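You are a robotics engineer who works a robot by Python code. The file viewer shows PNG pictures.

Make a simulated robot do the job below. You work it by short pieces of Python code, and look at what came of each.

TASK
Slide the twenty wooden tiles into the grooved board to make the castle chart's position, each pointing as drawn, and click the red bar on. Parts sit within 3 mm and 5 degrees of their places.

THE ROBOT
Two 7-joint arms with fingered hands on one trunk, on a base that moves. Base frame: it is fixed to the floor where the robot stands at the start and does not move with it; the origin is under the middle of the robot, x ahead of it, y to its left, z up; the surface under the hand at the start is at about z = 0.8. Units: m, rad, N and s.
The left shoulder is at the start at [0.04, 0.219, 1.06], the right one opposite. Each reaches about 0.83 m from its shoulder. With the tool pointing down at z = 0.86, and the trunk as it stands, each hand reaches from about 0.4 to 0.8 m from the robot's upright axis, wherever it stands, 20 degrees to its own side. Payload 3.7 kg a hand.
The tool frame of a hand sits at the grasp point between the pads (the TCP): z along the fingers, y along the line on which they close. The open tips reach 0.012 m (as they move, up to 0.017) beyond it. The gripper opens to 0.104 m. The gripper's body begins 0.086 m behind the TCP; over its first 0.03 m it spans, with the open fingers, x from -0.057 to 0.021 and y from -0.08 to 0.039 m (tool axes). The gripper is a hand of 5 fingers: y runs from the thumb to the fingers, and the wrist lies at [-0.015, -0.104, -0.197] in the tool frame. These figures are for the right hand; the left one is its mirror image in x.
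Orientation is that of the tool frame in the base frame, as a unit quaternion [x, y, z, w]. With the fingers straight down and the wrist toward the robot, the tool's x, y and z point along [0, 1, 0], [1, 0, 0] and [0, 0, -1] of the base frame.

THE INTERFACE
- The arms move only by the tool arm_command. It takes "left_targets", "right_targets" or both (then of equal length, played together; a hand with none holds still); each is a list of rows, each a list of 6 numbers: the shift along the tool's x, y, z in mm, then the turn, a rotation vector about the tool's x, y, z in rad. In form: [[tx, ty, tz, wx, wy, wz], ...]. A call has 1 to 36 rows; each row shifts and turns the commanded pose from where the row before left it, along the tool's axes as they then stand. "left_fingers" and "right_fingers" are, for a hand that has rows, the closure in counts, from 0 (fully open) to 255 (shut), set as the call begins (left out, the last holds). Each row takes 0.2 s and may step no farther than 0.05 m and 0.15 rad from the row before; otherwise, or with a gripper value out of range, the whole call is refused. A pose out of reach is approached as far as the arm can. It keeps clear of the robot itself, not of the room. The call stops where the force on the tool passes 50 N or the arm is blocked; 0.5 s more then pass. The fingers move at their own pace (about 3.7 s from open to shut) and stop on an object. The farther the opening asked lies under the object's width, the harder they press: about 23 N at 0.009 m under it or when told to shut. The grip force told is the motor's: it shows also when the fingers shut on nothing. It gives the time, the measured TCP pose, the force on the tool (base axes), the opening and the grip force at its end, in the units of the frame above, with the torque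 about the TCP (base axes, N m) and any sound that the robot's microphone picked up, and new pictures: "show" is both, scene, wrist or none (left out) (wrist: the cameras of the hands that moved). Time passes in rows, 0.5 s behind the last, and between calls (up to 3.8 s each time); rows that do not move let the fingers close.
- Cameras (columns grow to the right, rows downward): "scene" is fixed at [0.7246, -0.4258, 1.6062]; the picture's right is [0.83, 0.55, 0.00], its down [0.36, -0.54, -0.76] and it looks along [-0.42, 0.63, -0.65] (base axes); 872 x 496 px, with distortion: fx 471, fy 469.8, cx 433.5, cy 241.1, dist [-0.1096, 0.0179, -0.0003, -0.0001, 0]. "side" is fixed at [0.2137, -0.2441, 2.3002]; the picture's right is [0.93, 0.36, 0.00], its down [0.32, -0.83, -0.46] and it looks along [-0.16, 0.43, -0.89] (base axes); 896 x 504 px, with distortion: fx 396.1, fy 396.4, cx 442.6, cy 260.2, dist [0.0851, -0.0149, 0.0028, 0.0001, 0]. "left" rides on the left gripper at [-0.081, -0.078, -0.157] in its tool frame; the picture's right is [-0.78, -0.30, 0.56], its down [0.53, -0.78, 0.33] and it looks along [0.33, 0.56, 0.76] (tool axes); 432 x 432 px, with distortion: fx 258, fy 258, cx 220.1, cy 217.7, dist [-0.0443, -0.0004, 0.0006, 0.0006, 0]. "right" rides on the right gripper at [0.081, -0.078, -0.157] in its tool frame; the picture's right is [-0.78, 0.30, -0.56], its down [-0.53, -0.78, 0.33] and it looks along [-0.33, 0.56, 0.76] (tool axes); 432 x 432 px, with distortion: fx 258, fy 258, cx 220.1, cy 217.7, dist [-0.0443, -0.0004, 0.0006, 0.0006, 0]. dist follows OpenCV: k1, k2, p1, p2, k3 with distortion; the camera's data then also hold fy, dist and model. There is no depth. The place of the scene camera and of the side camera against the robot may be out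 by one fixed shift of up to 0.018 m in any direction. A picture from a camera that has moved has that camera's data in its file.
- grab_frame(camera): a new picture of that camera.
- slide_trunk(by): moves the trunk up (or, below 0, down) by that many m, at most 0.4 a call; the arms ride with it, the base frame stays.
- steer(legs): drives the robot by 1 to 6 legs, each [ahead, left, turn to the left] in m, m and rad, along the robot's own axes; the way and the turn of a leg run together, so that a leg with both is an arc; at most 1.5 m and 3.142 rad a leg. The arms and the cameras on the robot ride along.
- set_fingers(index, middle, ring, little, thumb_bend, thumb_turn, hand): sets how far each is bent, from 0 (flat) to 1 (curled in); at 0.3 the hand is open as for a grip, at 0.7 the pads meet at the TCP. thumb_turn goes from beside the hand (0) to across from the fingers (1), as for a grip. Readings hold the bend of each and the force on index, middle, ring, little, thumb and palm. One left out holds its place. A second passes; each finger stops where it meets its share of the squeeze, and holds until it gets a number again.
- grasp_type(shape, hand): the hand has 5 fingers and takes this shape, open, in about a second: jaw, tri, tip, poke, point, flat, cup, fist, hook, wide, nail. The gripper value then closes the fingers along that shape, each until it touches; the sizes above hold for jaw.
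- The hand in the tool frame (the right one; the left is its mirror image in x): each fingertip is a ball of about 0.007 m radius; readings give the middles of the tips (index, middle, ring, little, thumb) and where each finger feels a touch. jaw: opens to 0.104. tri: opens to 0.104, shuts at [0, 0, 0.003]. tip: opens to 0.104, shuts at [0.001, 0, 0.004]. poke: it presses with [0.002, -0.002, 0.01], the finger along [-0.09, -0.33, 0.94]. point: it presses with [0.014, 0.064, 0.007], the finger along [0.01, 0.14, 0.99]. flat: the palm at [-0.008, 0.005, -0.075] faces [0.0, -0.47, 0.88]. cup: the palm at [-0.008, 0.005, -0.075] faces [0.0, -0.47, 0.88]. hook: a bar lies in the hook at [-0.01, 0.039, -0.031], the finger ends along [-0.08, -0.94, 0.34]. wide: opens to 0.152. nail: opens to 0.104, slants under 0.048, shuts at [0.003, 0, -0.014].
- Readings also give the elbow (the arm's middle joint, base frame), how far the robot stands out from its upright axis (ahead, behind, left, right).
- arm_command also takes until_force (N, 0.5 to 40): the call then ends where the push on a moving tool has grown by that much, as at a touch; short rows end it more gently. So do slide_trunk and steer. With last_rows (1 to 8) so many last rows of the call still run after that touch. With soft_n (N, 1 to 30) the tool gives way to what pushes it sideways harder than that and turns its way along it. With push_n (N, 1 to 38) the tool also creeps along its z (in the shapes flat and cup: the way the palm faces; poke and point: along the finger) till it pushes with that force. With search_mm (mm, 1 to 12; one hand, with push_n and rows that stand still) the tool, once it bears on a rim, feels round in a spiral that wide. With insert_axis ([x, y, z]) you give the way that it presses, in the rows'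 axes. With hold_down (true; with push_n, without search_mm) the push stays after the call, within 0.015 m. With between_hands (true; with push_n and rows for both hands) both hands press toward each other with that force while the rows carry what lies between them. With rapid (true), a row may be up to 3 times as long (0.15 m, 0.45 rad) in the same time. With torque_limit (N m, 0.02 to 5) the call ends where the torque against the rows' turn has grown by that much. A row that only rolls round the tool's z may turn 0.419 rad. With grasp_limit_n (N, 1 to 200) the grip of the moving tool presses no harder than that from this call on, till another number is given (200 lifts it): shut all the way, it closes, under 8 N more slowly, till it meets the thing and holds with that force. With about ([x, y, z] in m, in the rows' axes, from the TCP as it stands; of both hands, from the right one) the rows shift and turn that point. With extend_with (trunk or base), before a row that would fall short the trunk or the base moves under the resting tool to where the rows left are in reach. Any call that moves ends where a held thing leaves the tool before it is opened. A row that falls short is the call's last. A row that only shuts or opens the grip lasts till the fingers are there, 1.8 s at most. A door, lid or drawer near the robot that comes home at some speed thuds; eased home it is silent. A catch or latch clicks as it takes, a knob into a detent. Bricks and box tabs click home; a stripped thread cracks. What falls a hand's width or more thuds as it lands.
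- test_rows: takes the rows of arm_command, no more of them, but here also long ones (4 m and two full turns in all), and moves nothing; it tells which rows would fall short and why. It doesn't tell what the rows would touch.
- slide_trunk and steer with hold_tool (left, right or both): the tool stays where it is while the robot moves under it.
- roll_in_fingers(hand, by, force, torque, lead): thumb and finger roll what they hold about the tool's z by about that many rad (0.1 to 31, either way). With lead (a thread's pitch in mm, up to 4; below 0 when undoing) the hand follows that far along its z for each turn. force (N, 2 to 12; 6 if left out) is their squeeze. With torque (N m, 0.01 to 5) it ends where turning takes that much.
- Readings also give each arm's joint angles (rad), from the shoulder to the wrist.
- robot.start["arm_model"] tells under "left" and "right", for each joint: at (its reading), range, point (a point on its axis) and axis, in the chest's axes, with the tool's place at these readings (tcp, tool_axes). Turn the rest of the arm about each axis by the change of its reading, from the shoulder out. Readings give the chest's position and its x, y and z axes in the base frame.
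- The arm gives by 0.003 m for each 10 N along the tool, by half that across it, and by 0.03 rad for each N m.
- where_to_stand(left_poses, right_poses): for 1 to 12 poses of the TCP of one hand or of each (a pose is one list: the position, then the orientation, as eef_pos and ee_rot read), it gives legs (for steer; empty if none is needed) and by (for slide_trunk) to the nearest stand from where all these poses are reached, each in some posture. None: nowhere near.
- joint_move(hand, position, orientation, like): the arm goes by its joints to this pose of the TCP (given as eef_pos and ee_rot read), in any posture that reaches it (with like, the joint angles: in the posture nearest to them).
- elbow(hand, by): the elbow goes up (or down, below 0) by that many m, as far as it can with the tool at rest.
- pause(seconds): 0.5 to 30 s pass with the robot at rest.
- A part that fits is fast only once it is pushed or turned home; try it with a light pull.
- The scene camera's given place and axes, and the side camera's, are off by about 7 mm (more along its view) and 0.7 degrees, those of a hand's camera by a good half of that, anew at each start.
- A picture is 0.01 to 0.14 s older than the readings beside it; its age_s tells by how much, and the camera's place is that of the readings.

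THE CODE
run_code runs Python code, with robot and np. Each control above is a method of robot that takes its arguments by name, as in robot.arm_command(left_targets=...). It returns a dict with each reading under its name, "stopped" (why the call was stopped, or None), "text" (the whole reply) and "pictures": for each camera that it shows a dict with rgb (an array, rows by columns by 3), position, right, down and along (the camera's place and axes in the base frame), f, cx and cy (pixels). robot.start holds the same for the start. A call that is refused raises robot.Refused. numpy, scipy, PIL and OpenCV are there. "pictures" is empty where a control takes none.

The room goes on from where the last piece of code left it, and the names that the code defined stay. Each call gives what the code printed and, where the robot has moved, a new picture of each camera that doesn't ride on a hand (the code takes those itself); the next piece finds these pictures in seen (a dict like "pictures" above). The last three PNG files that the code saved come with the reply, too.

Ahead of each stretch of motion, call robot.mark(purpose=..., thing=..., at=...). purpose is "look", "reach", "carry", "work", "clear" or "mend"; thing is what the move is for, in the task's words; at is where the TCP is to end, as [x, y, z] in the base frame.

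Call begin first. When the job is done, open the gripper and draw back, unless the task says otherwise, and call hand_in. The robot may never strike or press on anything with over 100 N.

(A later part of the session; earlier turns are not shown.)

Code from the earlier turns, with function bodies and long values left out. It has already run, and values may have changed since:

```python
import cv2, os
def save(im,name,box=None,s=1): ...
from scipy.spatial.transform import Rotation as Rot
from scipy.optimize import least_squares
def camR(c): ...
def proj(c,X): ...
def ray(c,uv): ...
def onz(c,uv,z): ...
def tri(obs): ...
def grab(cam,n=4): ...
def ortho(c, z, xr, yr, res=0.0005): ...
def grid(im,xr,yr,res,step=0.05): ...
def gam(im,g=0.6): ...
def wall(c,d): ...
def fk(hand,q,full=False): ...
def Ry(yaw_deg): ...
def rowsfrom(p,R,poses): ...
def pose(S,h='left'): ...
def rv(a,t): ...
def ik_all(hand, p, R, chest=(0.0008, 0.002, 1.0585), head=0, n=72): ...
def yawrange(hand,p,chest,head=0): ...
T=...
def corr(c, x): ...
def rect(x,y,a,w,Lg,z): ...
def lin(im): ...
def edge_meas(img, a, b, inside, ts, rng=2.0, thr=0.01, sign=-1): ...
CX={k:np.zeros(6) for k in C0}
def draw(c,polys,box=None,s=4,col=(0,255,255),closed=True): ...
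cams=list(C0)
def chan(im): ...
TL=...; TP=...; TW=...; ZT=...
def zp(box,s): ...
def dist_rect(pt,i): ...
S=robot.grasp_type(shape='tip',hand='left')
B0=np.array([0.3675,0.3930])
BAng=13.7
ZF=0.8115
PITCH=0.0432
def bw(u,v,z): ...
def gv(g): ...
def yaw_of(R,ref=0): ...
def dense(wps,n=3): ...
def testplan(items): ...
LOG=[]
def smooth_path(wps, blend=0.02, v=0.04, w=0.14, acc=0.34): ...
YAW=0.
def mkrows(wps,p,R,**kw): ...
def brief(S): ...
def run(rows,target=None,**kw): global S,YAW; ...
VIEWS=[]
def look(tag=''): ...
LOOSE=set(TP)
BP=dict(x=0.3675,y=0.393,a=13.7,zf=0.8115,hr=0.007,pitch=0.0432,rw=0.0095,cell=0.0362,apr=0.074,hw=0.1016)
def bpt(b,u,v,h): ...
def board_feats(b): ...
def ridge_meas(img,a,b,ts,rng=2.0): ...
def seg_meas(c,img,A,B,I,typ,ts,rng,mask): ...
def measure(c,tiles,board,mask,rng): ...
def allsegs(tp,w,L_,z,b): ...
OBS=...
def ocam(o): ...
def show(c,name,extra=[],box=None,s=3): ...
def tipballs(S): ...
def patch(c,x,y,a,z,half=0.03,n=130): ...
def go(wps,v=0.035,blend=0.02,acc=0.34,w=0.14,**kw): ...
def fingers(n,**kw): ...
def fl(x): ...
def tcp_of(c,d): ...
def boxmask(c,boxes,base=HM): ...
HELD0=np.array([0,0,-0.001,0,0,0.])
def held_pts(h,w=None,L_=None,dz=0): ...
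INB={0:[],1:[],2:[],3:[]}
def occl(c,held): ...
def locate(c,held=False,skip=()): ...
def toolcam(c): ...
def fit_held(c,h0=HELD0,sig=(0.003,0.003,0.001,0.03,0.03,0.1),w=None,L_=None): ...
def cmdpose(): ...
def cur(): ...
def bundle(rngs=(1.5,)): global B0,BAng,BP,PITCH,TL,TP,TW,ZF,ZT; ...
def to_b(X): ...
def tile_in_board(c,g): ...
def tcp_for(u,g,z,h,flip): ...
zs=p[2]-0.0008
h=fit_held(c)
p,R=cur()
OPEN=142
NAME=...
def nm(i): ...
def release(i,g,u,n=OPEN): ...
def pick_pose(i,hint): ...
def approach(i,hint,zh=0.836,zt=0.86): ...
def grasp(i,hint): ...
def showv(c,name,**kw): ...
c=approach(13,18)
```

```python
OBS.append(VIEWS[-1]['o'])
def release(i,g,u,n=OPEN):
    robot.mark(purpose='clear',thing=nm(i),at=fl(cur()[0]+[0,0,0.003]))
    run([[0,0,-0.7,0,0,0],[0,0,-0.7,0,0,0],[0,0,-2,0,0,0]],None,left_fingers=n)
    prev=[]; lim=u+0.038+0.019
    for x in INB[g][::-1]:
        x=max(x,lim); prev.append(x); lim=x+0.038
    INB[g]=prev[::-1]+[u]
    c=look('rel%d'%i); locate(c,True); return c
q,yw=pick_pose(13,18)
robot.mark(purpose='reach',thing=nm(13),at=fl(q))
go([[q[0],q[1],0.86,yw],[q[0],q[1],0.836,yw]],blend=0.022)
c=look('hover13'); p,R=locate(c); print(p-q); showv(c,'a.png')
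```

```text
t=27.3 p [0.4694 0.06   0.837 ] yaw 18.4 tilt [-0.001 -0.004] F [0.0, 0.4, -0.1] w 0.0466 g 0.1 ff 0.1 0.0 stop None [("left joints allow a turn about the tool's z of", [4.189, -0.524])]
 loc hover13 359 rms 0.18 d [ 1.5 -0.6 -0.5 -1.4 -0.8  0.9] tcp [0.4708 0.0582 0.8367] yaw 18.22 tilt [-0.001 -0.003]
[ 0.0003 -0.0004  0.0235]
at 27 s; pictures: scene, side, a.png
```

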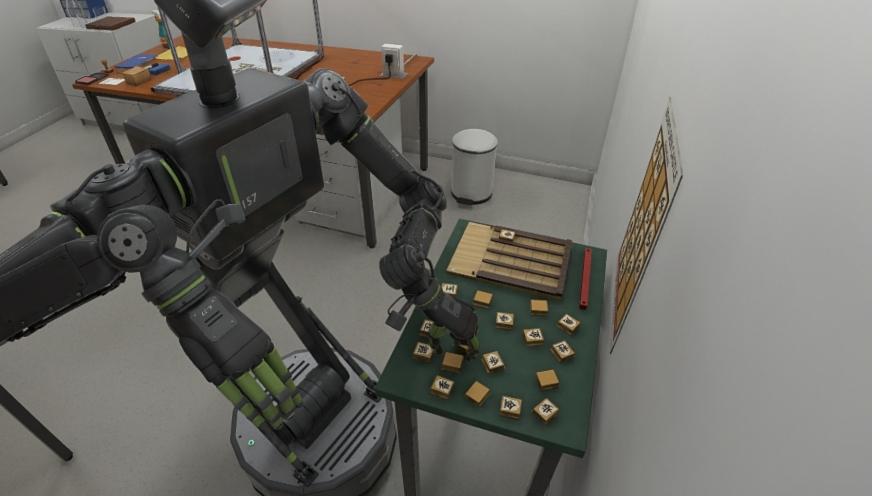

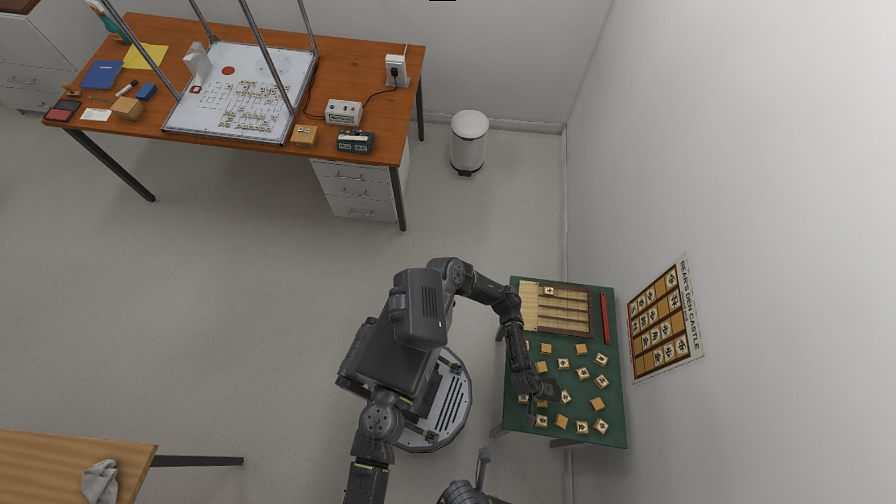

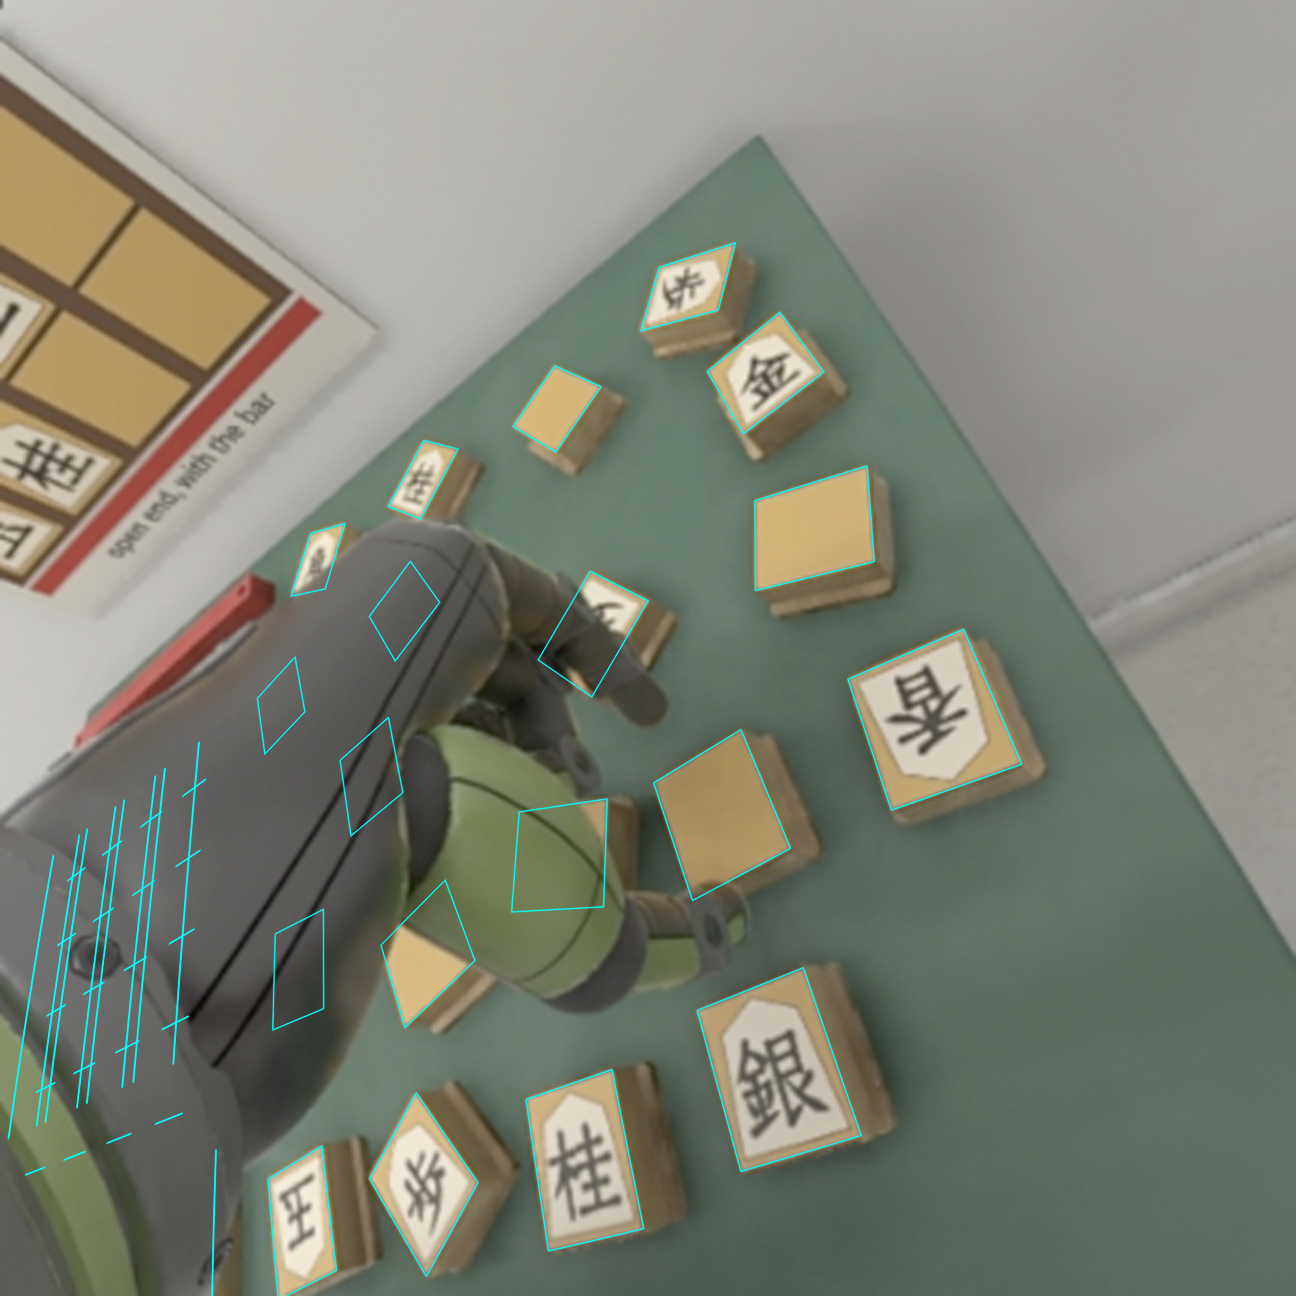

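```python
OBS.append(c['o']); bundle(); locate(c)
def pick_pose(i,hint):
    yw=(TP[i][2]-hint+45)%90-45+hint; return np.array([*TP[i][:2],ZT+0.0005])+Ry(yw)@[0,0.0,0],yw
HT=0.0167
def carry(i,g,flip,u0=-0.030,zt=0.862):
    c=VIEWS[-1]; h=c['h']; p,R=cur(); y0=yaw_of(R,YAW)
    zs=ZF+HT+h[2]; tg=tcp_for(u0,g,zs+0.006,h,flip)
    robot.mark(purpose='carry',thing=nm(i),at=fl([tg[0],tg[1],zs]))
    go([[p[0],p[1],zt,y0],[tg[0],tg[1],zt+0.003,tg[3]],tg],blend=0.024)
    assert S['stopped'] is None
    c=look('apron%d'%i); locate(c,True); fit_held(c,h,sig=(0.002,0.002,0.0003,0.02,0.02,0.05)); tile_in_board(c,g); return c
def slide(i,g,flip,uend=0.035,u0=-0.028,press=0.0007):
    h=VIEWS[-1]['h']; zs=ZF+HT+h[2]-press
    robot.mark(purpose='work',thing=nm(i),at=fl(tcp_for(uend,g,zs,h,flip)))
    go([tcp_for(u0,g,zs,h,flip),tcp_for(0.0,g,zs,h,flip),tcp_for(uend,g,zs+0.0006,h,flip)] if uend>0.005 else [tcp_for(u0,g,zs,h,flip),tcp_for(uend,g,zs,h,flip)],v=0.005,blend=0.003,acc=0.6,until_force=9)
    c=look('in%d'%i); locate(c,True); fit_held(c,h,sig=(0.002,0.002,0.0003,0.02,0.02,0.05)); c['b']=tile_in_board(c,g); return c
c=grasp(13,18); showv(c,'a.png',box=(150,150,330,360),s=4)
c=carry(13,0,0); showv(c,'b.png',box=(150,150,330,360),s=4)
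```

```text
tile 0.03130464424096292 0.036182757356053835 0.8133876735487718 left [ 0.0001  0.0006 -0.0039  0.0003 -0.0029 -0.0027] +- [0.0016 0.0016 0.0017 0.0013 0.001  0.0015]
{'x': 0.3674, 'y': 0.394, 'a': 13.8033, 'zf': 0.809, 'hr': 0.008, 'pitch': 0.0429, 'rw': 0.0098, 'cell': 0.0383, 'apr': 0.0749, 'hw': 0.1019}
[(824, 0.2), (539, 0.29), (629, 0.18), (628, 0.18), (509, 0.23), (525, 0.28), (380, 0.2), (278, 0.23), (155, 0.09), (203, 0.15), (359, 0.2)]
 loc hover13 359 rms 0.15 d [ 0.6 -0.1 -0.2 -0.9 -0.5  0.5] tcp [0.4706 0.0591 0.8368] yaw 18.21 tilt [-0.001 -0.003]
t=28.2 p [0.4686 0.0591 0.8125] yaw 17.8 tilt [0.004 0.002] F [-0.3, 0.0, 0.4] w 0.0466 g 0.0 ff 0.0 0.0 stop None [("left joints allow a turn about the tool's z of", [4.014, -0.698])]
t=29.9 p [0.4689 0.0592 0.8128] yaw 17.8 tilt [0.004 0.002] F [0.4, -0.1, 0.5] w 0.0348 g 8.3 ff 6.5 6.6 stop None [('left_mean force', [-0.28, -0.05, -0.05]), ('right_mean force', [0.15, 0.17, -0.08]), ("left joints allow a turn about the tool's z of", [4.014, -0.698])]
 loc grip13 328 rms 0.18 d [-0.2 -0.6 -0.4 -1.2  0.5 -0.1] tcp [0.4693 0.0586 0.8148] yaw 17.70 tilt [0.004 0.002]
 err [ 0.4 -0.1  0.9]
 held [ 0 10 16 15] rms 0.12 [0.3 0.5 1.4] [ 0.4 -0.2 -0.3]
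 touch [[-0.0007, 0.0184, 0.0039], None, None, None, [-0.0005, -0.0188, 0.0029]]
t=34.4 p [0.3175 0.4528 0.8307] yaw 14.0 tilt [0.001 0.004] F [-0.3, -0.2, -1.0] w 0.0348 g 8.2 ff 6.6 6.6 stop None [("left joints allow a turn about the tool's z of", [5.934, -2.269])]
 loc apron13 133 rms 0.08 d [ 1.  -0.3  0.8 -0.3  1.  -0.8] tcp [0.3187 0.4506 0.8307] yaw 14.02 tilt [0.    0.003]
 held [ 0 11 16 15] rms 0.18 [0.4 0.5 1.4] [ 0.8  0.1 -0.4]
 tile u -33.4 dv 2.7 top 20.2 dyaw 0.6 tilt [-0.8  0.1]
at 34 s; pictures: scene, side, a.png, b.png
```

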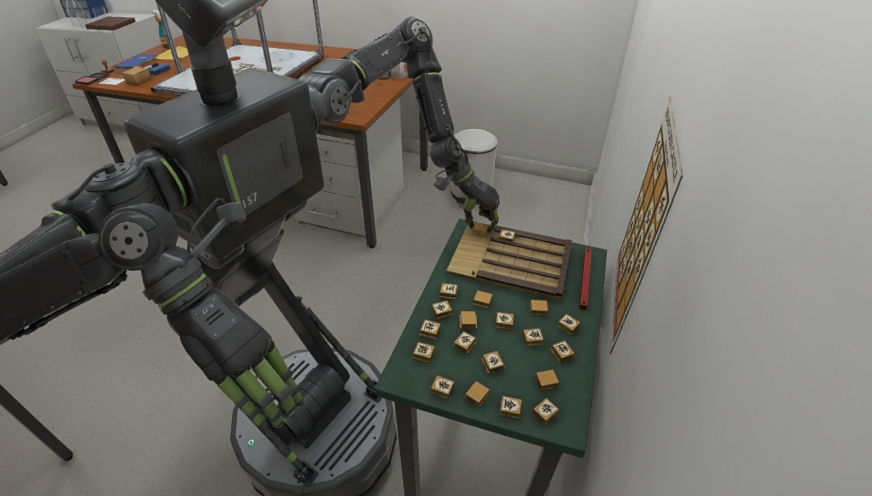

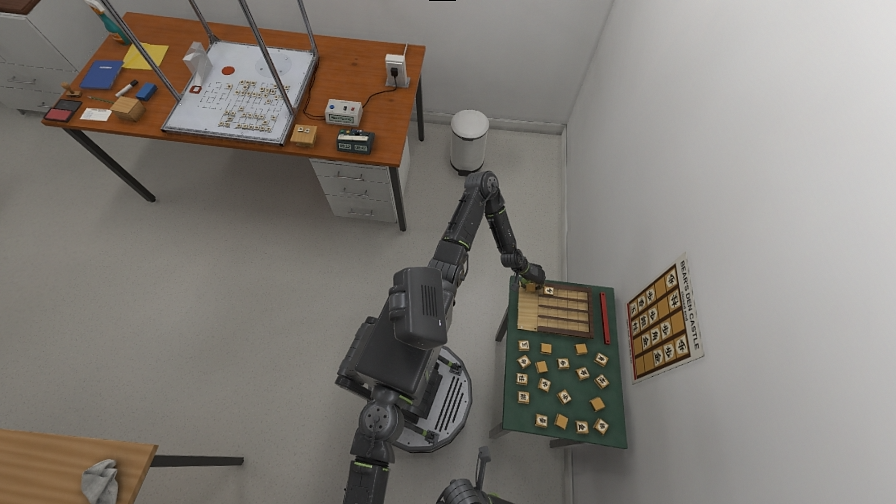

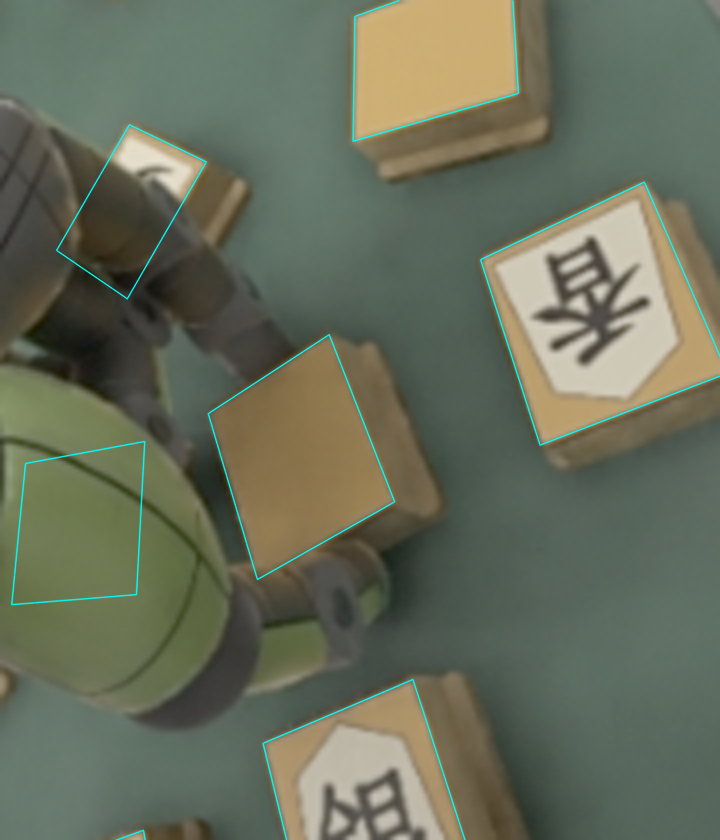

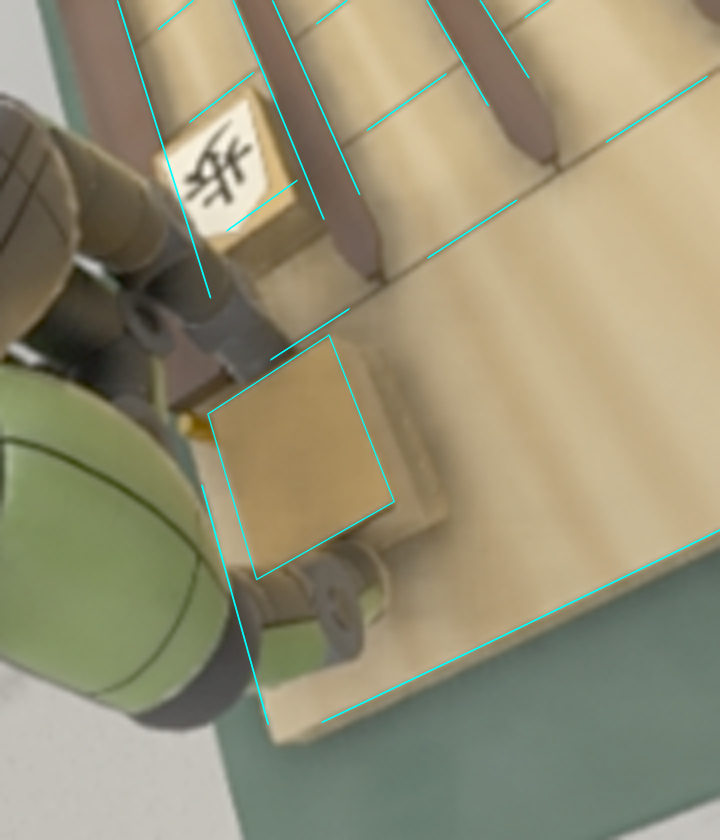

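```python
def adv(p,R,rows):
    for r_ in rows: p=p+R@np.array(r_[:3])/1000; R=R@Rot.from_rotvec(r_[3:]).as_matrix()
    return p,R
byt={v['S']['time_s']:v for v in VIEWS}
import io,contextlib
def quiet(f,*a,**k):
    with contextlib.redirect_stdout(io.StringIO()): return f(*a,**k)
p,R=tcp_of(OBS[3]['c'],OBS[3]['d'])
for tg,rows,s_ in LOG:
    v=byt.get(s_['time_s'])
    if v is not None and 'tcp' in v:
        if s_['time_s']<28: quiet(locate,v,v['tag'][:2] not in('ho','at'),(8,) if v['tag']=='grip8' else ())
        pv,Rv=v['tcp']
    else: pv,Rv=pose(s_)
    p,R=adv(p,R,rows)
    if s_['stopped'] and 'measured' in s_['stopped']: p,R=pv,Rv
    print(s_['time_s'],v['tag'] if v else '',np.round((pv-p)*1e3,1),np.round(Rot.from_matrix(Rv@R.T).as_rotvec()*1e3,1))
```

```text
8.6 hover8 [-0.9 -1.8  2.5] [ 7.1 -0.2 -3.1]
11.3 at8 [-0.2 -0.7  4.2] [ 5.9 -2.5 -2.4]
12.4 grip8 [0.1 0.1 2.8] [ 6.5 -2.7 -1.9]
15.8 apron8 [0.  0.8 2.7] [ 1.1 -0.3 -0.2]
17.6 down8 [-1.7 -1.2  4.9] [-0.7 -2.3 -6.8]
21.0 in8 [-0.3 -1.   5.9] [ 2.1 -0.7 -4.6]
22.3 rel8 [ 0.6 -0.4  5.3] [ 4.1 -0.8 -4.4]
23.5 hover13 [0. 0. 0.] [0. 0. 0.]
27.3 hover13 [0.2 0.2 0.7] [-3.2  1.3  1.3]
28.2  [-0.1  0.5 -0.6] [-1.1 -2.7 -3.2]
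29.9 grip13 [0.6 0.  1.6] [-0.7 -2.6 -5.2]
34.4 apron13 [-1.3  2.5 -1.5] [ 2.4 -2.7  3.2]
at 34 s; pictures: none, as the robot has not moved
```

```python
CMD=[p+[0.0002,0.0002,0.0005],Rot.from_rotvec([-0.0005,-0.0013,-0.0008]).as_matrix()@R]
def fuse(gxy=0.5,gz=0.5,gr=0.3):
    pv,Rv=cur(); e=pv-CMD[0]; er=Rot.from_matrix(Rv@CMD[1].T).as_rotvec()
    CMD[0]=CMD[0]+e*[gxy,gxy,gz]; CMD[1]=Rot.from_rotvec(er*gr).as_matrix()@CMD[1]
    print(' resid',np.round(e*1e3,1),np.round(er*1e3,1))
def run(rows,target=None,**kw):
    global S,YAW
    S=robot.arm_command(left_targets=rows,**kw)
    LOG.append((target,rows,{k:v for k,v in S.items() if k!='pictures'}))
    if S['stopped']:
        import re; m=re.search(r'row (\d+)',S['stopped']); n=int(m.group(1)) if m else len(rows)
        YAW=yaw_of(pose(S)[1],YAW-np.degrees(sum(r_[5] for r_ in rows[:n])))
        CMD[:]=[pose(S)[0],pose(S)[1] if 'measured' in S['stopped'] else adv(*CMD,rows[:n])[1]]
    else:
        CMD[:]=adv(*CMD,rows); YAW=yaw_of(pose(S)[1],target[3] if target is not None else YAW)
    brief(S); return S
def brief(S):
    p,R=pose(S)
    print('t=%.1f'%S['time_s'],'p',p,'yaw %.1f'%yaw_of(R,YAW),'F',S.get('left_mean force',S['left_contact_force']),'w',S['left_width'],'g',S['left_grasp_force'],'ff',S['left_finger forces'][0],S['left_finger forces'][4],'stop',S['stopped'],[(k,S[k]) for k in S if k not in robot.start and not any(w in k for w in('_touch','mean force','joints allow','stopped'))])
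def go(wps,v=0.035,blend=0.02,acc=0.34,w=0.14,**kw):
    rows=mkrows(wps,*CMD,v=v,blend=blend,acc=acc,w=w); return run(rows,list(wps[-1]),**kw)
def slide(i,g,flip,uend=0.035,u0=-0.028):
    h=VIEWS[-1]['h']; zs=ZF+HT+h[2]+0.0005
    robot.mark(purpose='work',thing=nm(i),at=fl(tcp_for(uend,g,zs,h,flip)))
    go([tcp_for(u0,g,zs,h,flip),tcp_for(uend,g,zs,h,flip)],v=0.005,blend=0.003,acc=0.5,until_force=9,push_n=1.5)
    c=look('in%d'%i); locate(c,True); fit_held(c,h,sig=(0.002,0.002,0.0003,0.02,0.02,0.05)); c['b']=tile_in_board(c,g); fuse(0.4,1); return c
fuse(0.5,0.8)
c=slide(13,0,0); showv(c,'a.png',box=(130,120,330,360),s=5); print(S['text'][-600:])
```

```text
resid [-1.5  2.3 -2. ] [ 2.9 -1.4  4. ]
t=38.0 p [0.3846 0.4662 0.826 ] yaw 13.6 F [-0.2, -0.7, 2.3] w 0.0345 g 7.8 ff 6.7 7.4 stop None []
 loc in13 157 rms 0.13 d [-0.2  0.5 -0.1 -1.2  1.4 -0.1] tcp [0.3851 0.4644 0.8259] yaw 13.56 tilt [-0.001  0.004]
 held [ 0 11 16 15] rms 0.12 [0.6 0.7 1.4] [ 0.2  0.3 -0.2]
 tile u 34.7 dv 0.5 top 15.5 dyaw -0.0 tilt [-0.3  0.5]
 resid [-0.6  0.1 -1.7] [4.  0.6 2.3]
.0, 0.0, 0.0, 0.0, 0.1]
right_fingertips: [[0.0055, 0.0582, 0.0035], [-0.0109, 0.0592, 0.0036], [-0.028, 0.0592, -0.0001], [-0.0422, 0.0567, -0.0195], [0.0004, -0.0594, 0.0025]]
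right_joint angles: [1.695, 1.396, -1.309, 2.379, -1.813, 1.463, -2.159]
right_elbow: [0.1179, -0.53, 1.2256]
left joints allow a turn about the tool's z of: [0.175, -2.443]
trunk travel left (down, up): [-0.447, 0.024]
robot x, y, heading: [0.0, -0.0018, 0.001]
stands out: [0.457, 0.31, 0.597, 0.595]
chest position: [0.0009, -0.0006, 1.2099]
chest axes: [[1.0, 0.0, -0.0004], [0.0, 1.0, -0.0002], [0.0004, 0.0002, 1.0]]
at 38 s; pictures: scene, side, a.png
```

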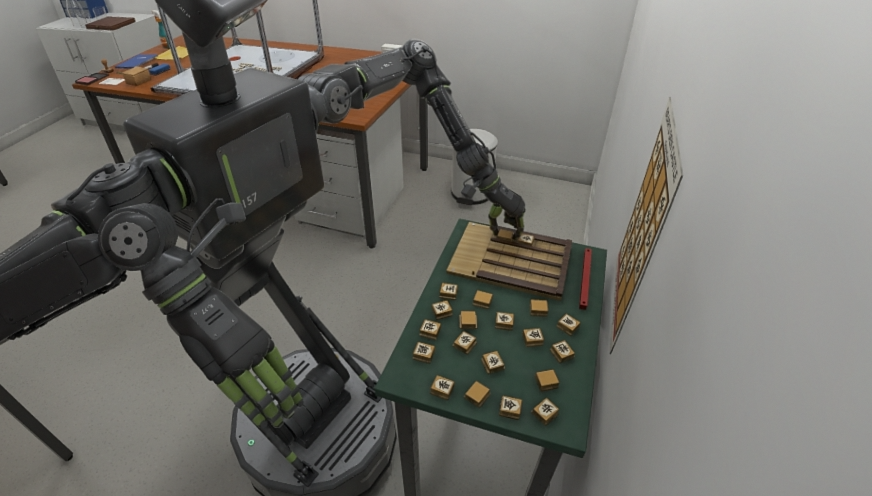

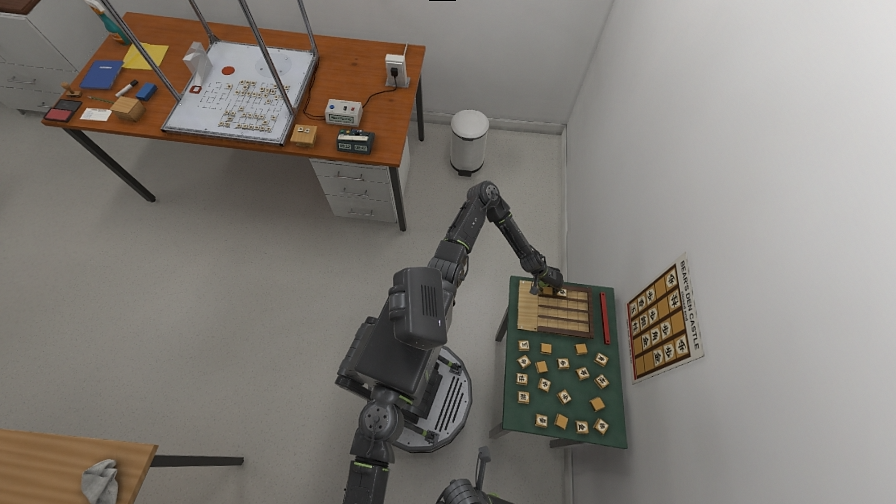

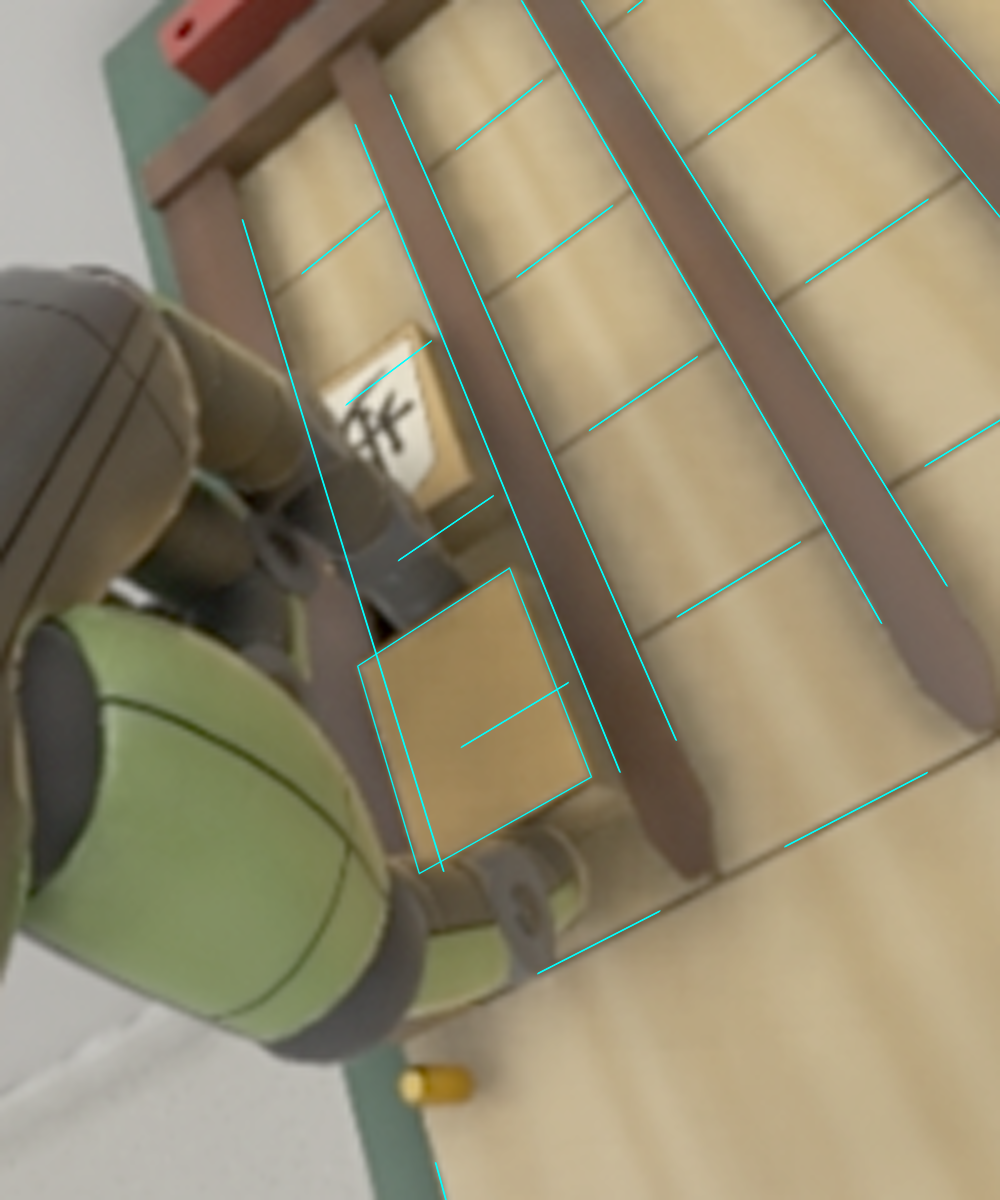

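```python
HT=0.016
def pick_pose(i,hint):
    yw=(TP[i][2]-hint+45)%90-45+hint; return np.array([*TP[i][:2],ZT-0.0003])+Ry(yw)@[0,-0.0003,0],yw
def release(i,g,u,n=OPEN):
    robot.mark(purpose='clear',thing=nm(i),at=fl(cur()[0]+[0,0,0.003]))
    run([[0,0,-0.5,0,0,0],[0,0,-0.7,0,0,0],[0,0,-2,0,0,0]],None,left_fingers=n)
    prev=[]; lim=u+0.038+0.019
    for x in INB[g][::-1]:
        x=max(x,lim); prev.append(x); lim=x+0.038
    INB[g]=prev[::-1]+[u]
    c=look('rel%d'%i); quiet(locate,c,True); fuse(0.4,0.8); return c
def approach(i,hint,zh=0.836,zt=0.86):
    q,yw=pick_pose(i,hint); p,R=CMD; y0=yaw_of(R,YAW)
    robot.mark(purpose='reach',thing=nm(i),at=fl(q))
    go([[p[0],p[1],zt+0.005,y0],[q[0],q[1],zt,yw],[q[0],q[1],zh,yw]],blend=0.022,left_fingers=OPEN)
    assert S['stopped'] is None
    c=look('hover%d'%i); p,R=locate(c); fuse(0.7,0.8); assert np.linalg.norm(p-[q[0],q[1],zh])<0.008; return c
def grasp(i,hint):
    q,yw=pick_pose(i,hint)
    go([[q[0],q[1],0.827,yw],[*q,yw]],v=0.012,blend=0.006,acc=0.6)
    assert max(S['left_finger forces'])<3.5,'touch'
    run([[0]*6],None,left_fingers=255,grasp_limit_n=8); LOOSE.discard(i)
    c=look('grip%d'%i); p,R=locate(c,True); fuse(0.4,0.4)
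    h0=HELD0.copy(); h0[2]=p[2]-ZT; h=fit_held(c,h0,sig=(0.003,0.003,0.0005,0.03,0.03,0.1))
    assert 0.026<S['left_width']<0.038 and S['left_grasp_force']>4
    return c
def carry(i,g,flip,u0=-0.031,zt=0.862):
    c=VIEWS[-1]; h=c['h']; p,R=CMD; y0=yaw_of(R,YAW)
    zs=ZF+HT+h[2]; tg=tcp_for(u0,g,zs+0.006,h,flip)
    robot.mark(purpose='carry',thing=nm(i),at=fl([tg[0],tg[1],zs]))
    go([[p[0],p[1],zt,y0],[tg[0],tg[1],zt+0.003,tg[3]],tg],blend=0.024)
    assert S['stopped'] is None
    c=look('apron%d'%i); locate(c,True); h2=fit_held(c,h,sig=(0.002,0.002,0.0003,0.02,0.02,0.05)); b=tile_in_board(c,g); fuse(0.6,0.8)
    assert np.abs(h2-h)[:3].max()<0.0015 and np.abs(h2[3:5]).max()<0.06 and abs(b[1]-gv(g))<0.006
    return c
def one(i,g,hint,flip,uend=0.035,rel=True):
    cs=[approach(i,hint)]; cs.append(grasp(i,hint)); cs.append(carry(i,g,flip)); cs.append(slide(i,g,flip,uend))
    save(np.vstack([np.hstack([gam(c['rgb'],.8) for c in cs[:2]]),np.hstack([gam(c['rgb'],.8) for c in cs[2:]])]),'a.png',s=1.4)
    assert S['stopped'] is None and abs(cs[-1]['b'][0]-uend)<0.004 and cs[-1]['b'][2]<0.018
    if rel: release(i,g,cs[-1]['b'][0])
release(13,0,c['b'][0])
one(9,0,23,0)
```

```text
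t=39.9 p [0.3833 0.4661 0.8276] yaw 13.6 F [0.3, -0.1, 0.0] w 0.0455 g 0.1 ff 0.0 0.0 stop None []
 resid [-0.4  0.4 -0.9] [1.3 1.  1.8]
t=43.4 p [0.5062 0.2171 0.8359] yaw 22.7 F [0.2, 0.1, 0.0] w 0.0458 g 0.0 ff 0.0 0.0 stop None []
 loc hover9 314 rms 0.18 d [-0.9  0.3  0.6 -0.4 -0.5  0.9] tcp [0.5072 0.2151 0.8362] yaw 22.68 tilt [-0.004  0.002]
 resid [-1.3  0.9  0.2] [ 1.8  4.  -4.9]
t=44.4 p [0.5095 0.2151 0.8119] yaw 22.7 F [-0.5, -0.1, 0.2] w 0.0458 g 0.0 ff 0.3 0.0 stop None []
t=45.9 p [0.5093 0.2149 0.812 ] yaw 22.7 F [-0.08, 0.11, -0.02] w 0.0342 g 7.4 ff 6.4 6.4 stop None []
 loc grip9 268 rms 0.19 d [ 0.3  0.  -1.1 -0.6 -1.6  0.6] tcp [0.5098 0.2135 0.8131] yaw 22.67 tilt [-0.004  0.001]
 resid [ 1.4 -0.7  0. ] [ 0.9  3.9 -5. ]
 held [ 0 11 16 14] rms 0.15 [ 1.1  0.5 -0.3] [-0.1 -0.2 -0.8]
t=49.7 p [0.3212 0.448  0.8302] yaw 13.1 F [-0.6, 0.0, -0.2] w 0.0339 g 8.1 ff 6.7 6.7 stop None []
 loc apron9 139 rms 0.09 d [ 0.8  1.3 -0.1  0.3  0.3  0.4] tcp [0.3222 0.4468 0.8306] yaw 12.89 tilt [-0.002 -0.001]
 held [ 0 11 15 13] rms 0.19 [ 1.3  0.8 -0.3] [ 0.   0.1 -0.3]
 tile u -30.5 dv -1.0 top 21.9 dyaw -0.7 tilt [-0.2  0. ]
 resid [ 0.5 -1.2 -0.1] [-1.4  2.5 -1.5]
t=53.0 p [0.385  0.4643 0.8232] yaw 13.5 F [-1.2, 0.7, 2.4] w 0.0338 g 8.3 ff 8.7 7.5 stop None []
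 loc in9 147 rms 0.13 d [ 0.6  0.4 -0.4 -1.7  1.2 -0.4] tcp [0.3848 0.4626 0.8246] yaw 13.41 tilt [-0.003 -0.   ]
 held [ 0 10 16 13] rms 0.11 [ 1.9  0.6 -0.3] [-0.2  0.3  0.1]
 tile u 33.8 dv 0.0 top 15.9 dyaw -0.5 tilt [-0.   0.3]
 resid [-0.8 -0.7 -0.6] [-0.3  3.  -2.5]
t=54.7 p [0.3846 0.4638 0.8269] yaw 13.5 F [0.3, 0.2, -0.1] w 0.047 g 0.1 ff 0.0 0.0 stop None []
 resid [-0.3 -0.2 -0.6] [-1.   3.2 -1.8]
at 55 s; pictures: scene, side, a.png
```

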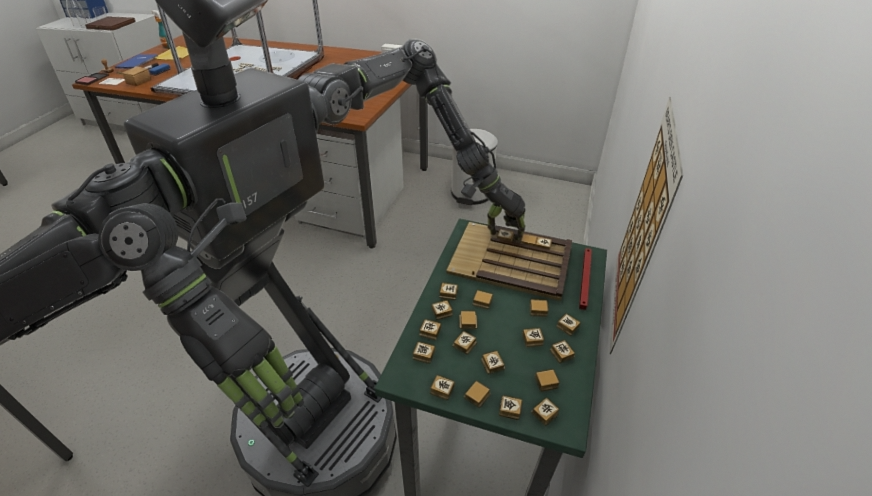

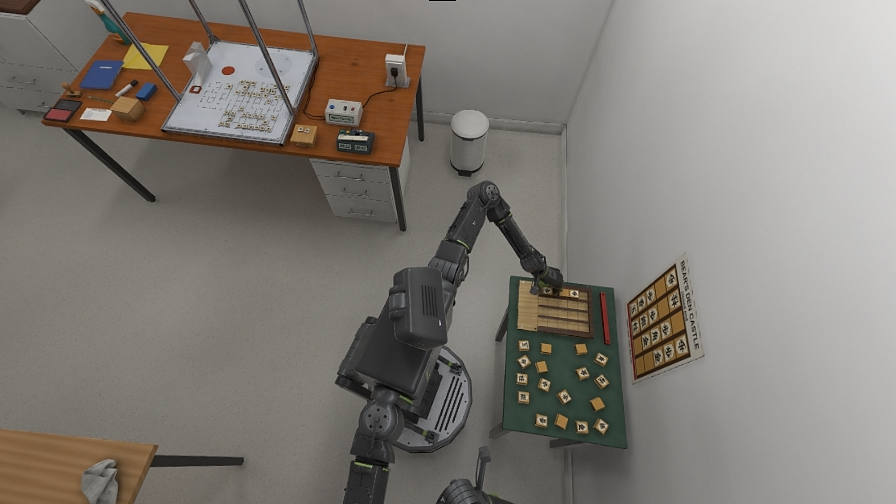

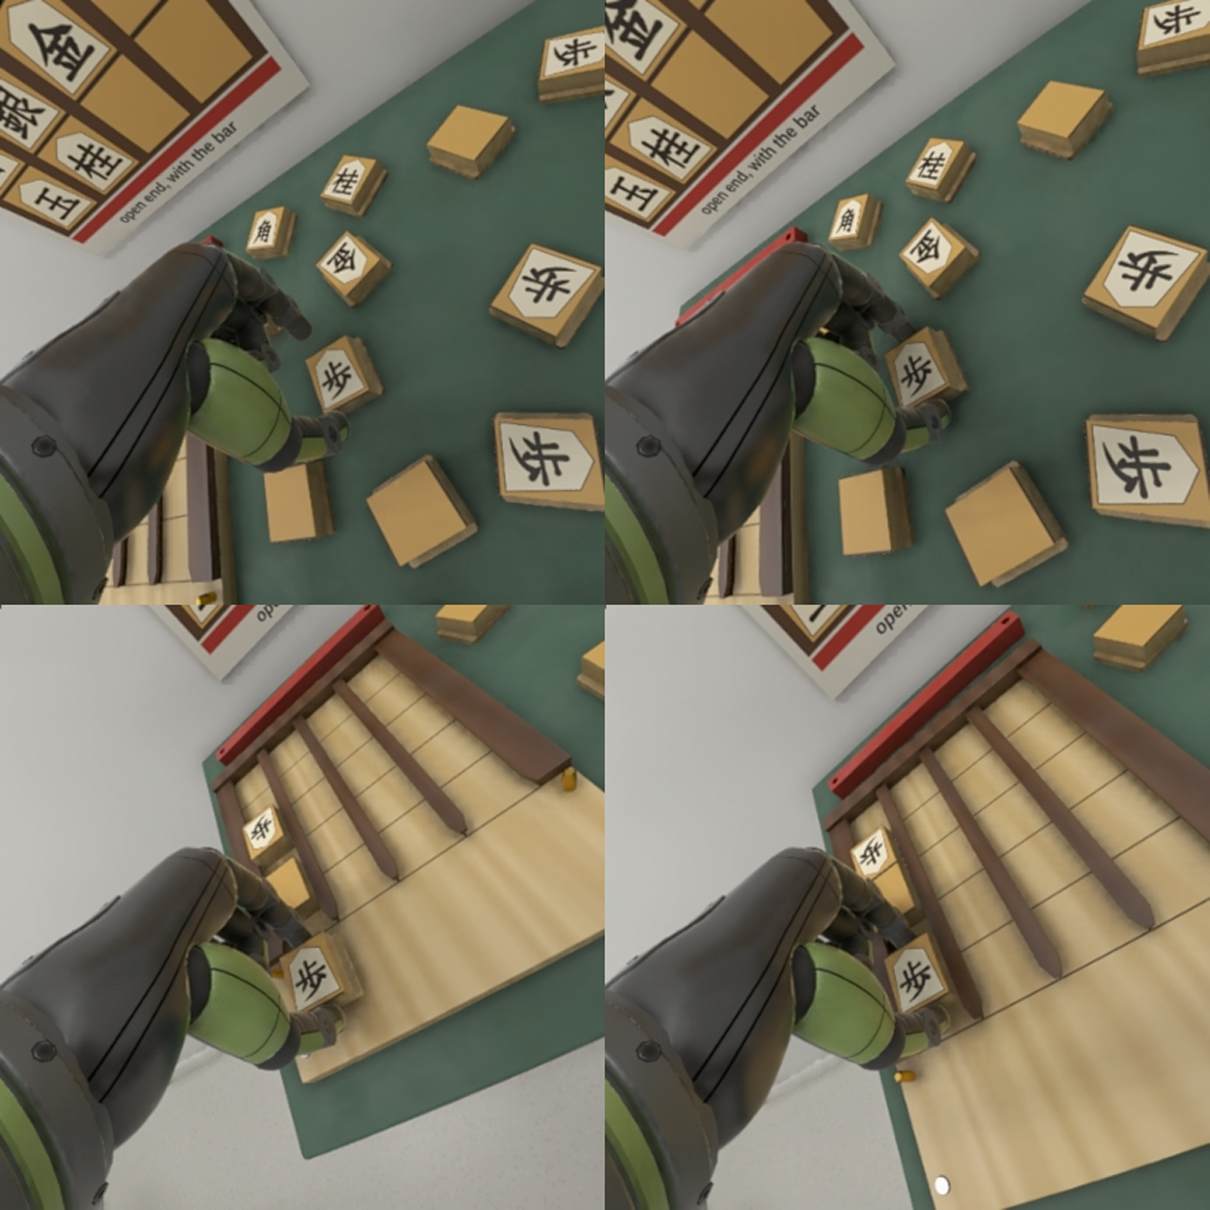

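```python
def boardview(c,h=0.016,res=0.0003,ur=(-0.08,0.215),vr=0.11,cells=True):
    us=np.arange(ur[1],ur[0],-res); vs=np.arange(vr,-vr,-res); a=np.radians(BAng)
    G=np.array([*B0,ZF+h])+us[:,None,None]*np.array([np.cos(a),np.sin(a),0])+vs[None,:,None]*np.array([-np.sin(a),np.cos(a),0])
    uv=proj(c,G).astype(np.float32); im=gam(cv2.remap(c['rgb'],uv[...,0],uv[...,1],cv2.INTER_CUBIC),0.8)
    if cells:
        for k in range(6):
            y=int((ur[1]-k*BP['cell'])/res)
            for j in range(5):
                x=int((vr-(2-j)*PITCH)/res); cv2.line(im,(x-12,y),(x+12,y),(0,255,255),1)
    return im
def scene(): return corr(grab('scene',6),CX['scene'])
def test_carry(g,flip,uend=0.035):
    h=VIEWS[-1]['h']; p,R=CMD; y0=yaw_of(R,YAW); a=tcp_for(-0.031,g,0.825,h,flip); b=tcp_for(uend,g,0.825,h,flip)
    w=[(p,y0),((p[0],p[1],0.862),y0),((a[0],a[1],0.865),a[3]),(a[:3],a[3]),(b[:3],b[3])]
    t=robot.test_rows(left_targets=rowsfrom(p,R,dense(w)))['text'].split('\n')[0]; print(t); return t.startswith('every')
c=approach(12,9); OBS.append(c['o']); c=grasp(12,9); showv(c,'a.png',s=2); test_carry(0,1)
save(boardview(scene()),'b.png')
```

```text
t=59.4 p [ 0.4839 -0.0002  0.8379] yaw 9.7 F [0.2, 0.3, 0.8] w 0.0468 g 0.1 ff 0.0 0.1 stop None []
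 loc hover12 189 rms 0.13 d [-0.  -0.4  0.6  1.2  0.8  1.6] tcp [ 0.4838 -0.0005  0.8388] yaw 9.51 tilt [0.004 0.004]
 resid [1.5 1.  2.8] [ 4.2 -4.1  1.5]
t=60.6 p [ 0.481  -0.0008  0.8123] yaw 9.7 F [0.5, -0.3, 1.4] w 0.0469 g 0.0 ff 0.2 0.8 stop None []
t=62.1 p [ 0.481  -0.0004  0.8122] yaw 9.8 F [0.27, -0.03, 1.44] w 0.0342 g 7.9 ff 8.5 7.8 stop None []
 loc grip12 171 rms 0.15 d [-0.2 -0.2  0.2  0.3 -1.5 -1.4] tcp [ 0.483  -0.0017  0.8128] yaw 9.50 tilt [0.005 0.005]
 resid [ 0.7 -0.2 -0.3] [ 4.5 -4.7  1.5]
 held [ 0 10 16 14] rms 0.13 [ 0.2  0.  -0.6] [ 0.2 -0.8  0.4]
every row is in reach
at 62 s; pictures: scene, side, a.png, b.png
```

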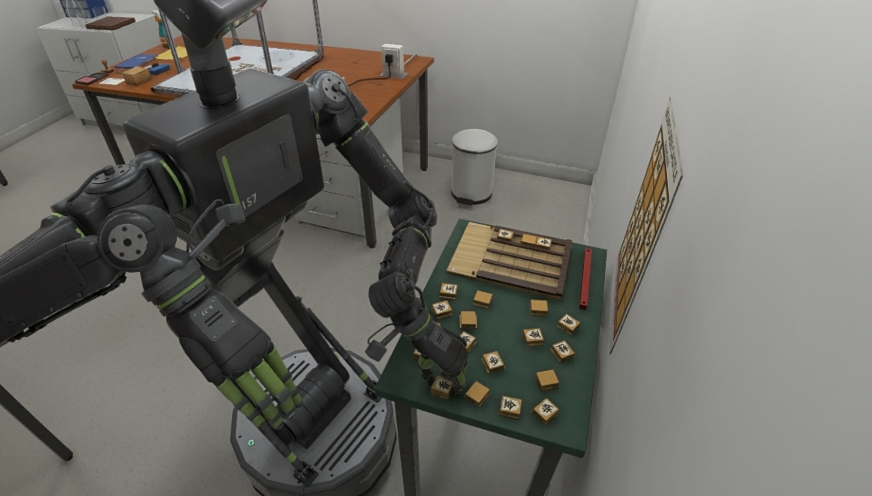

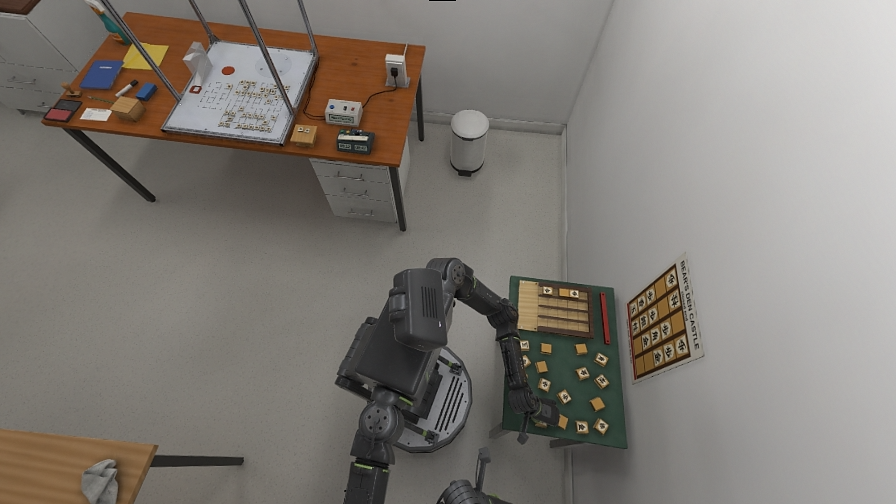

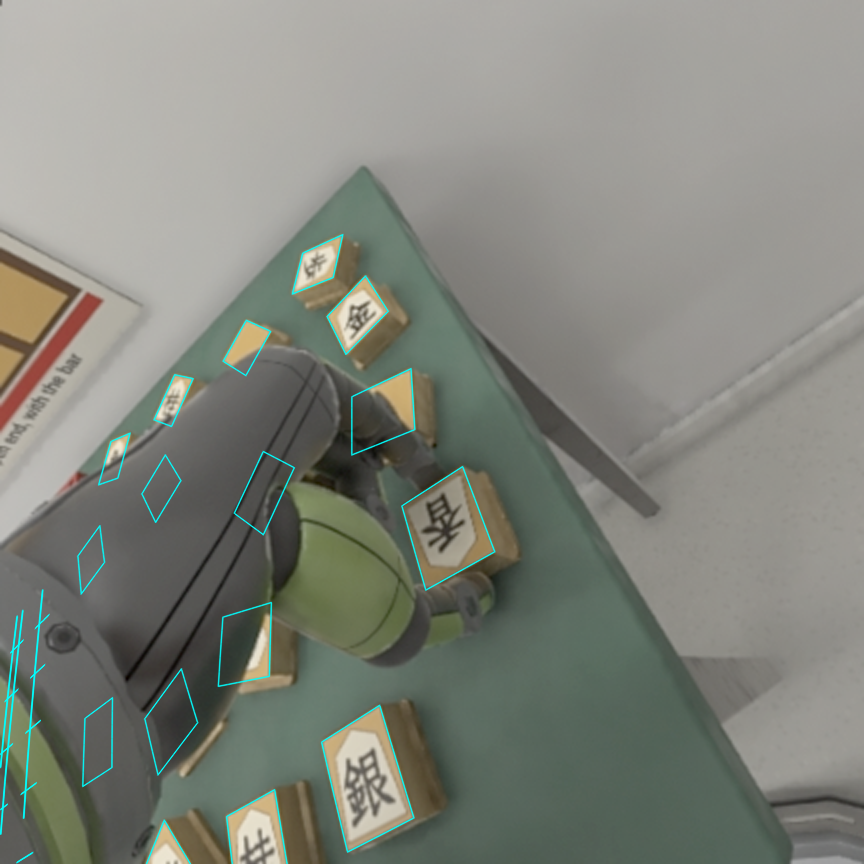

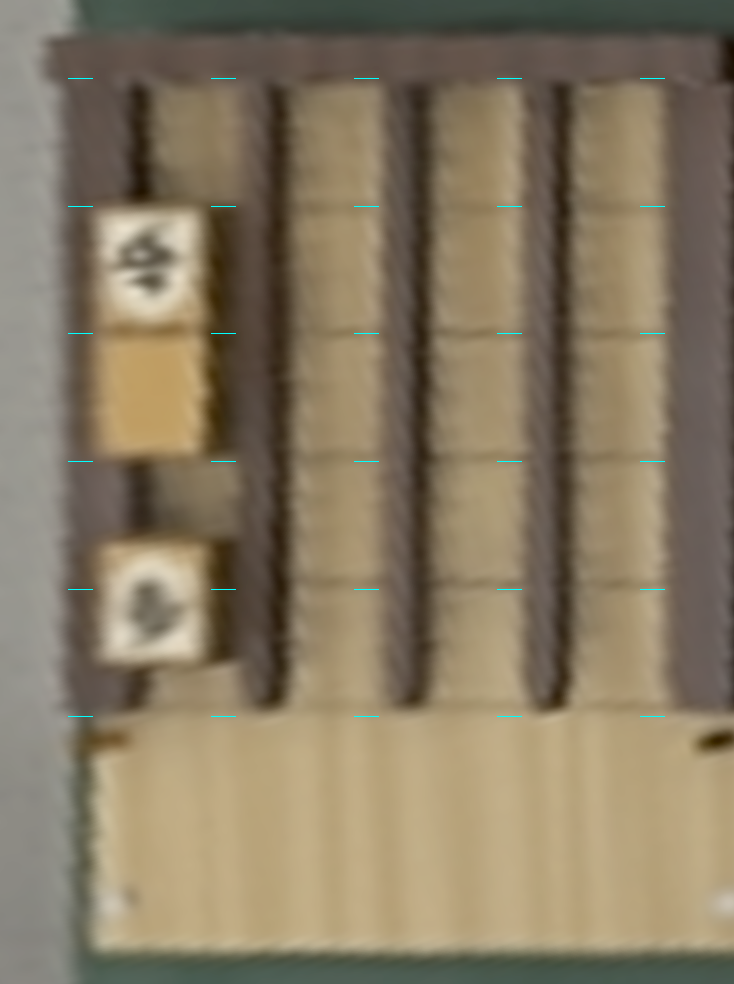

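```python
c=carry(12,0,1,u0=-0.036); showv(c,'a.png')
```

```text
t=68.3 p [0.3169 0.4496 0.8264] yaw -165.6 F [0.3, 0.2, 0.6] w 0.0345 g 7.6 ff 7.6 7.7 stop None []
 loc apron12 45 rms 0.29 d [-0.1  1.1  0.3 -0.3 -0.  -0.7] tcp [0.3185 0.4487 0.8265] yaw -165.58 tilt [-0.001 -0.001]
 held [ 0  7 13 10] rms 0.27 [ 4.3 -0.1 -0.6] [ 0.3 -1.2  2.9]
 tile u -34.4 dv -3.8 top 18.1 dyaw -2.3 tilt [-0.   1.2]
 resid [ 1.3  0.6 -3.9] [-0.7  0.9  3.2]
Traceback (most recent call last):
  File "code30", line 2, in <module>
    c=carry(12,0,1,u0=-0.036); showv(c,'a.png')
  File "code28", line 35, in carry
    assert np.abs(h2-h)[:3].max()<0.0015 and np.abs(h2[3:5]).max()<0.06 and abs(b[1]-gv(g))<0.006
           ^^^^^^^^^^^^^^^^^^^^^^^^^^^^^^^^^^^^^^^^^^^^^^^^^^^^^^^^^^^^^^^^^^^^^^^^^^^^^^^^^^^^^^
AssertionError
at 68 s; pictures: scene, side
```

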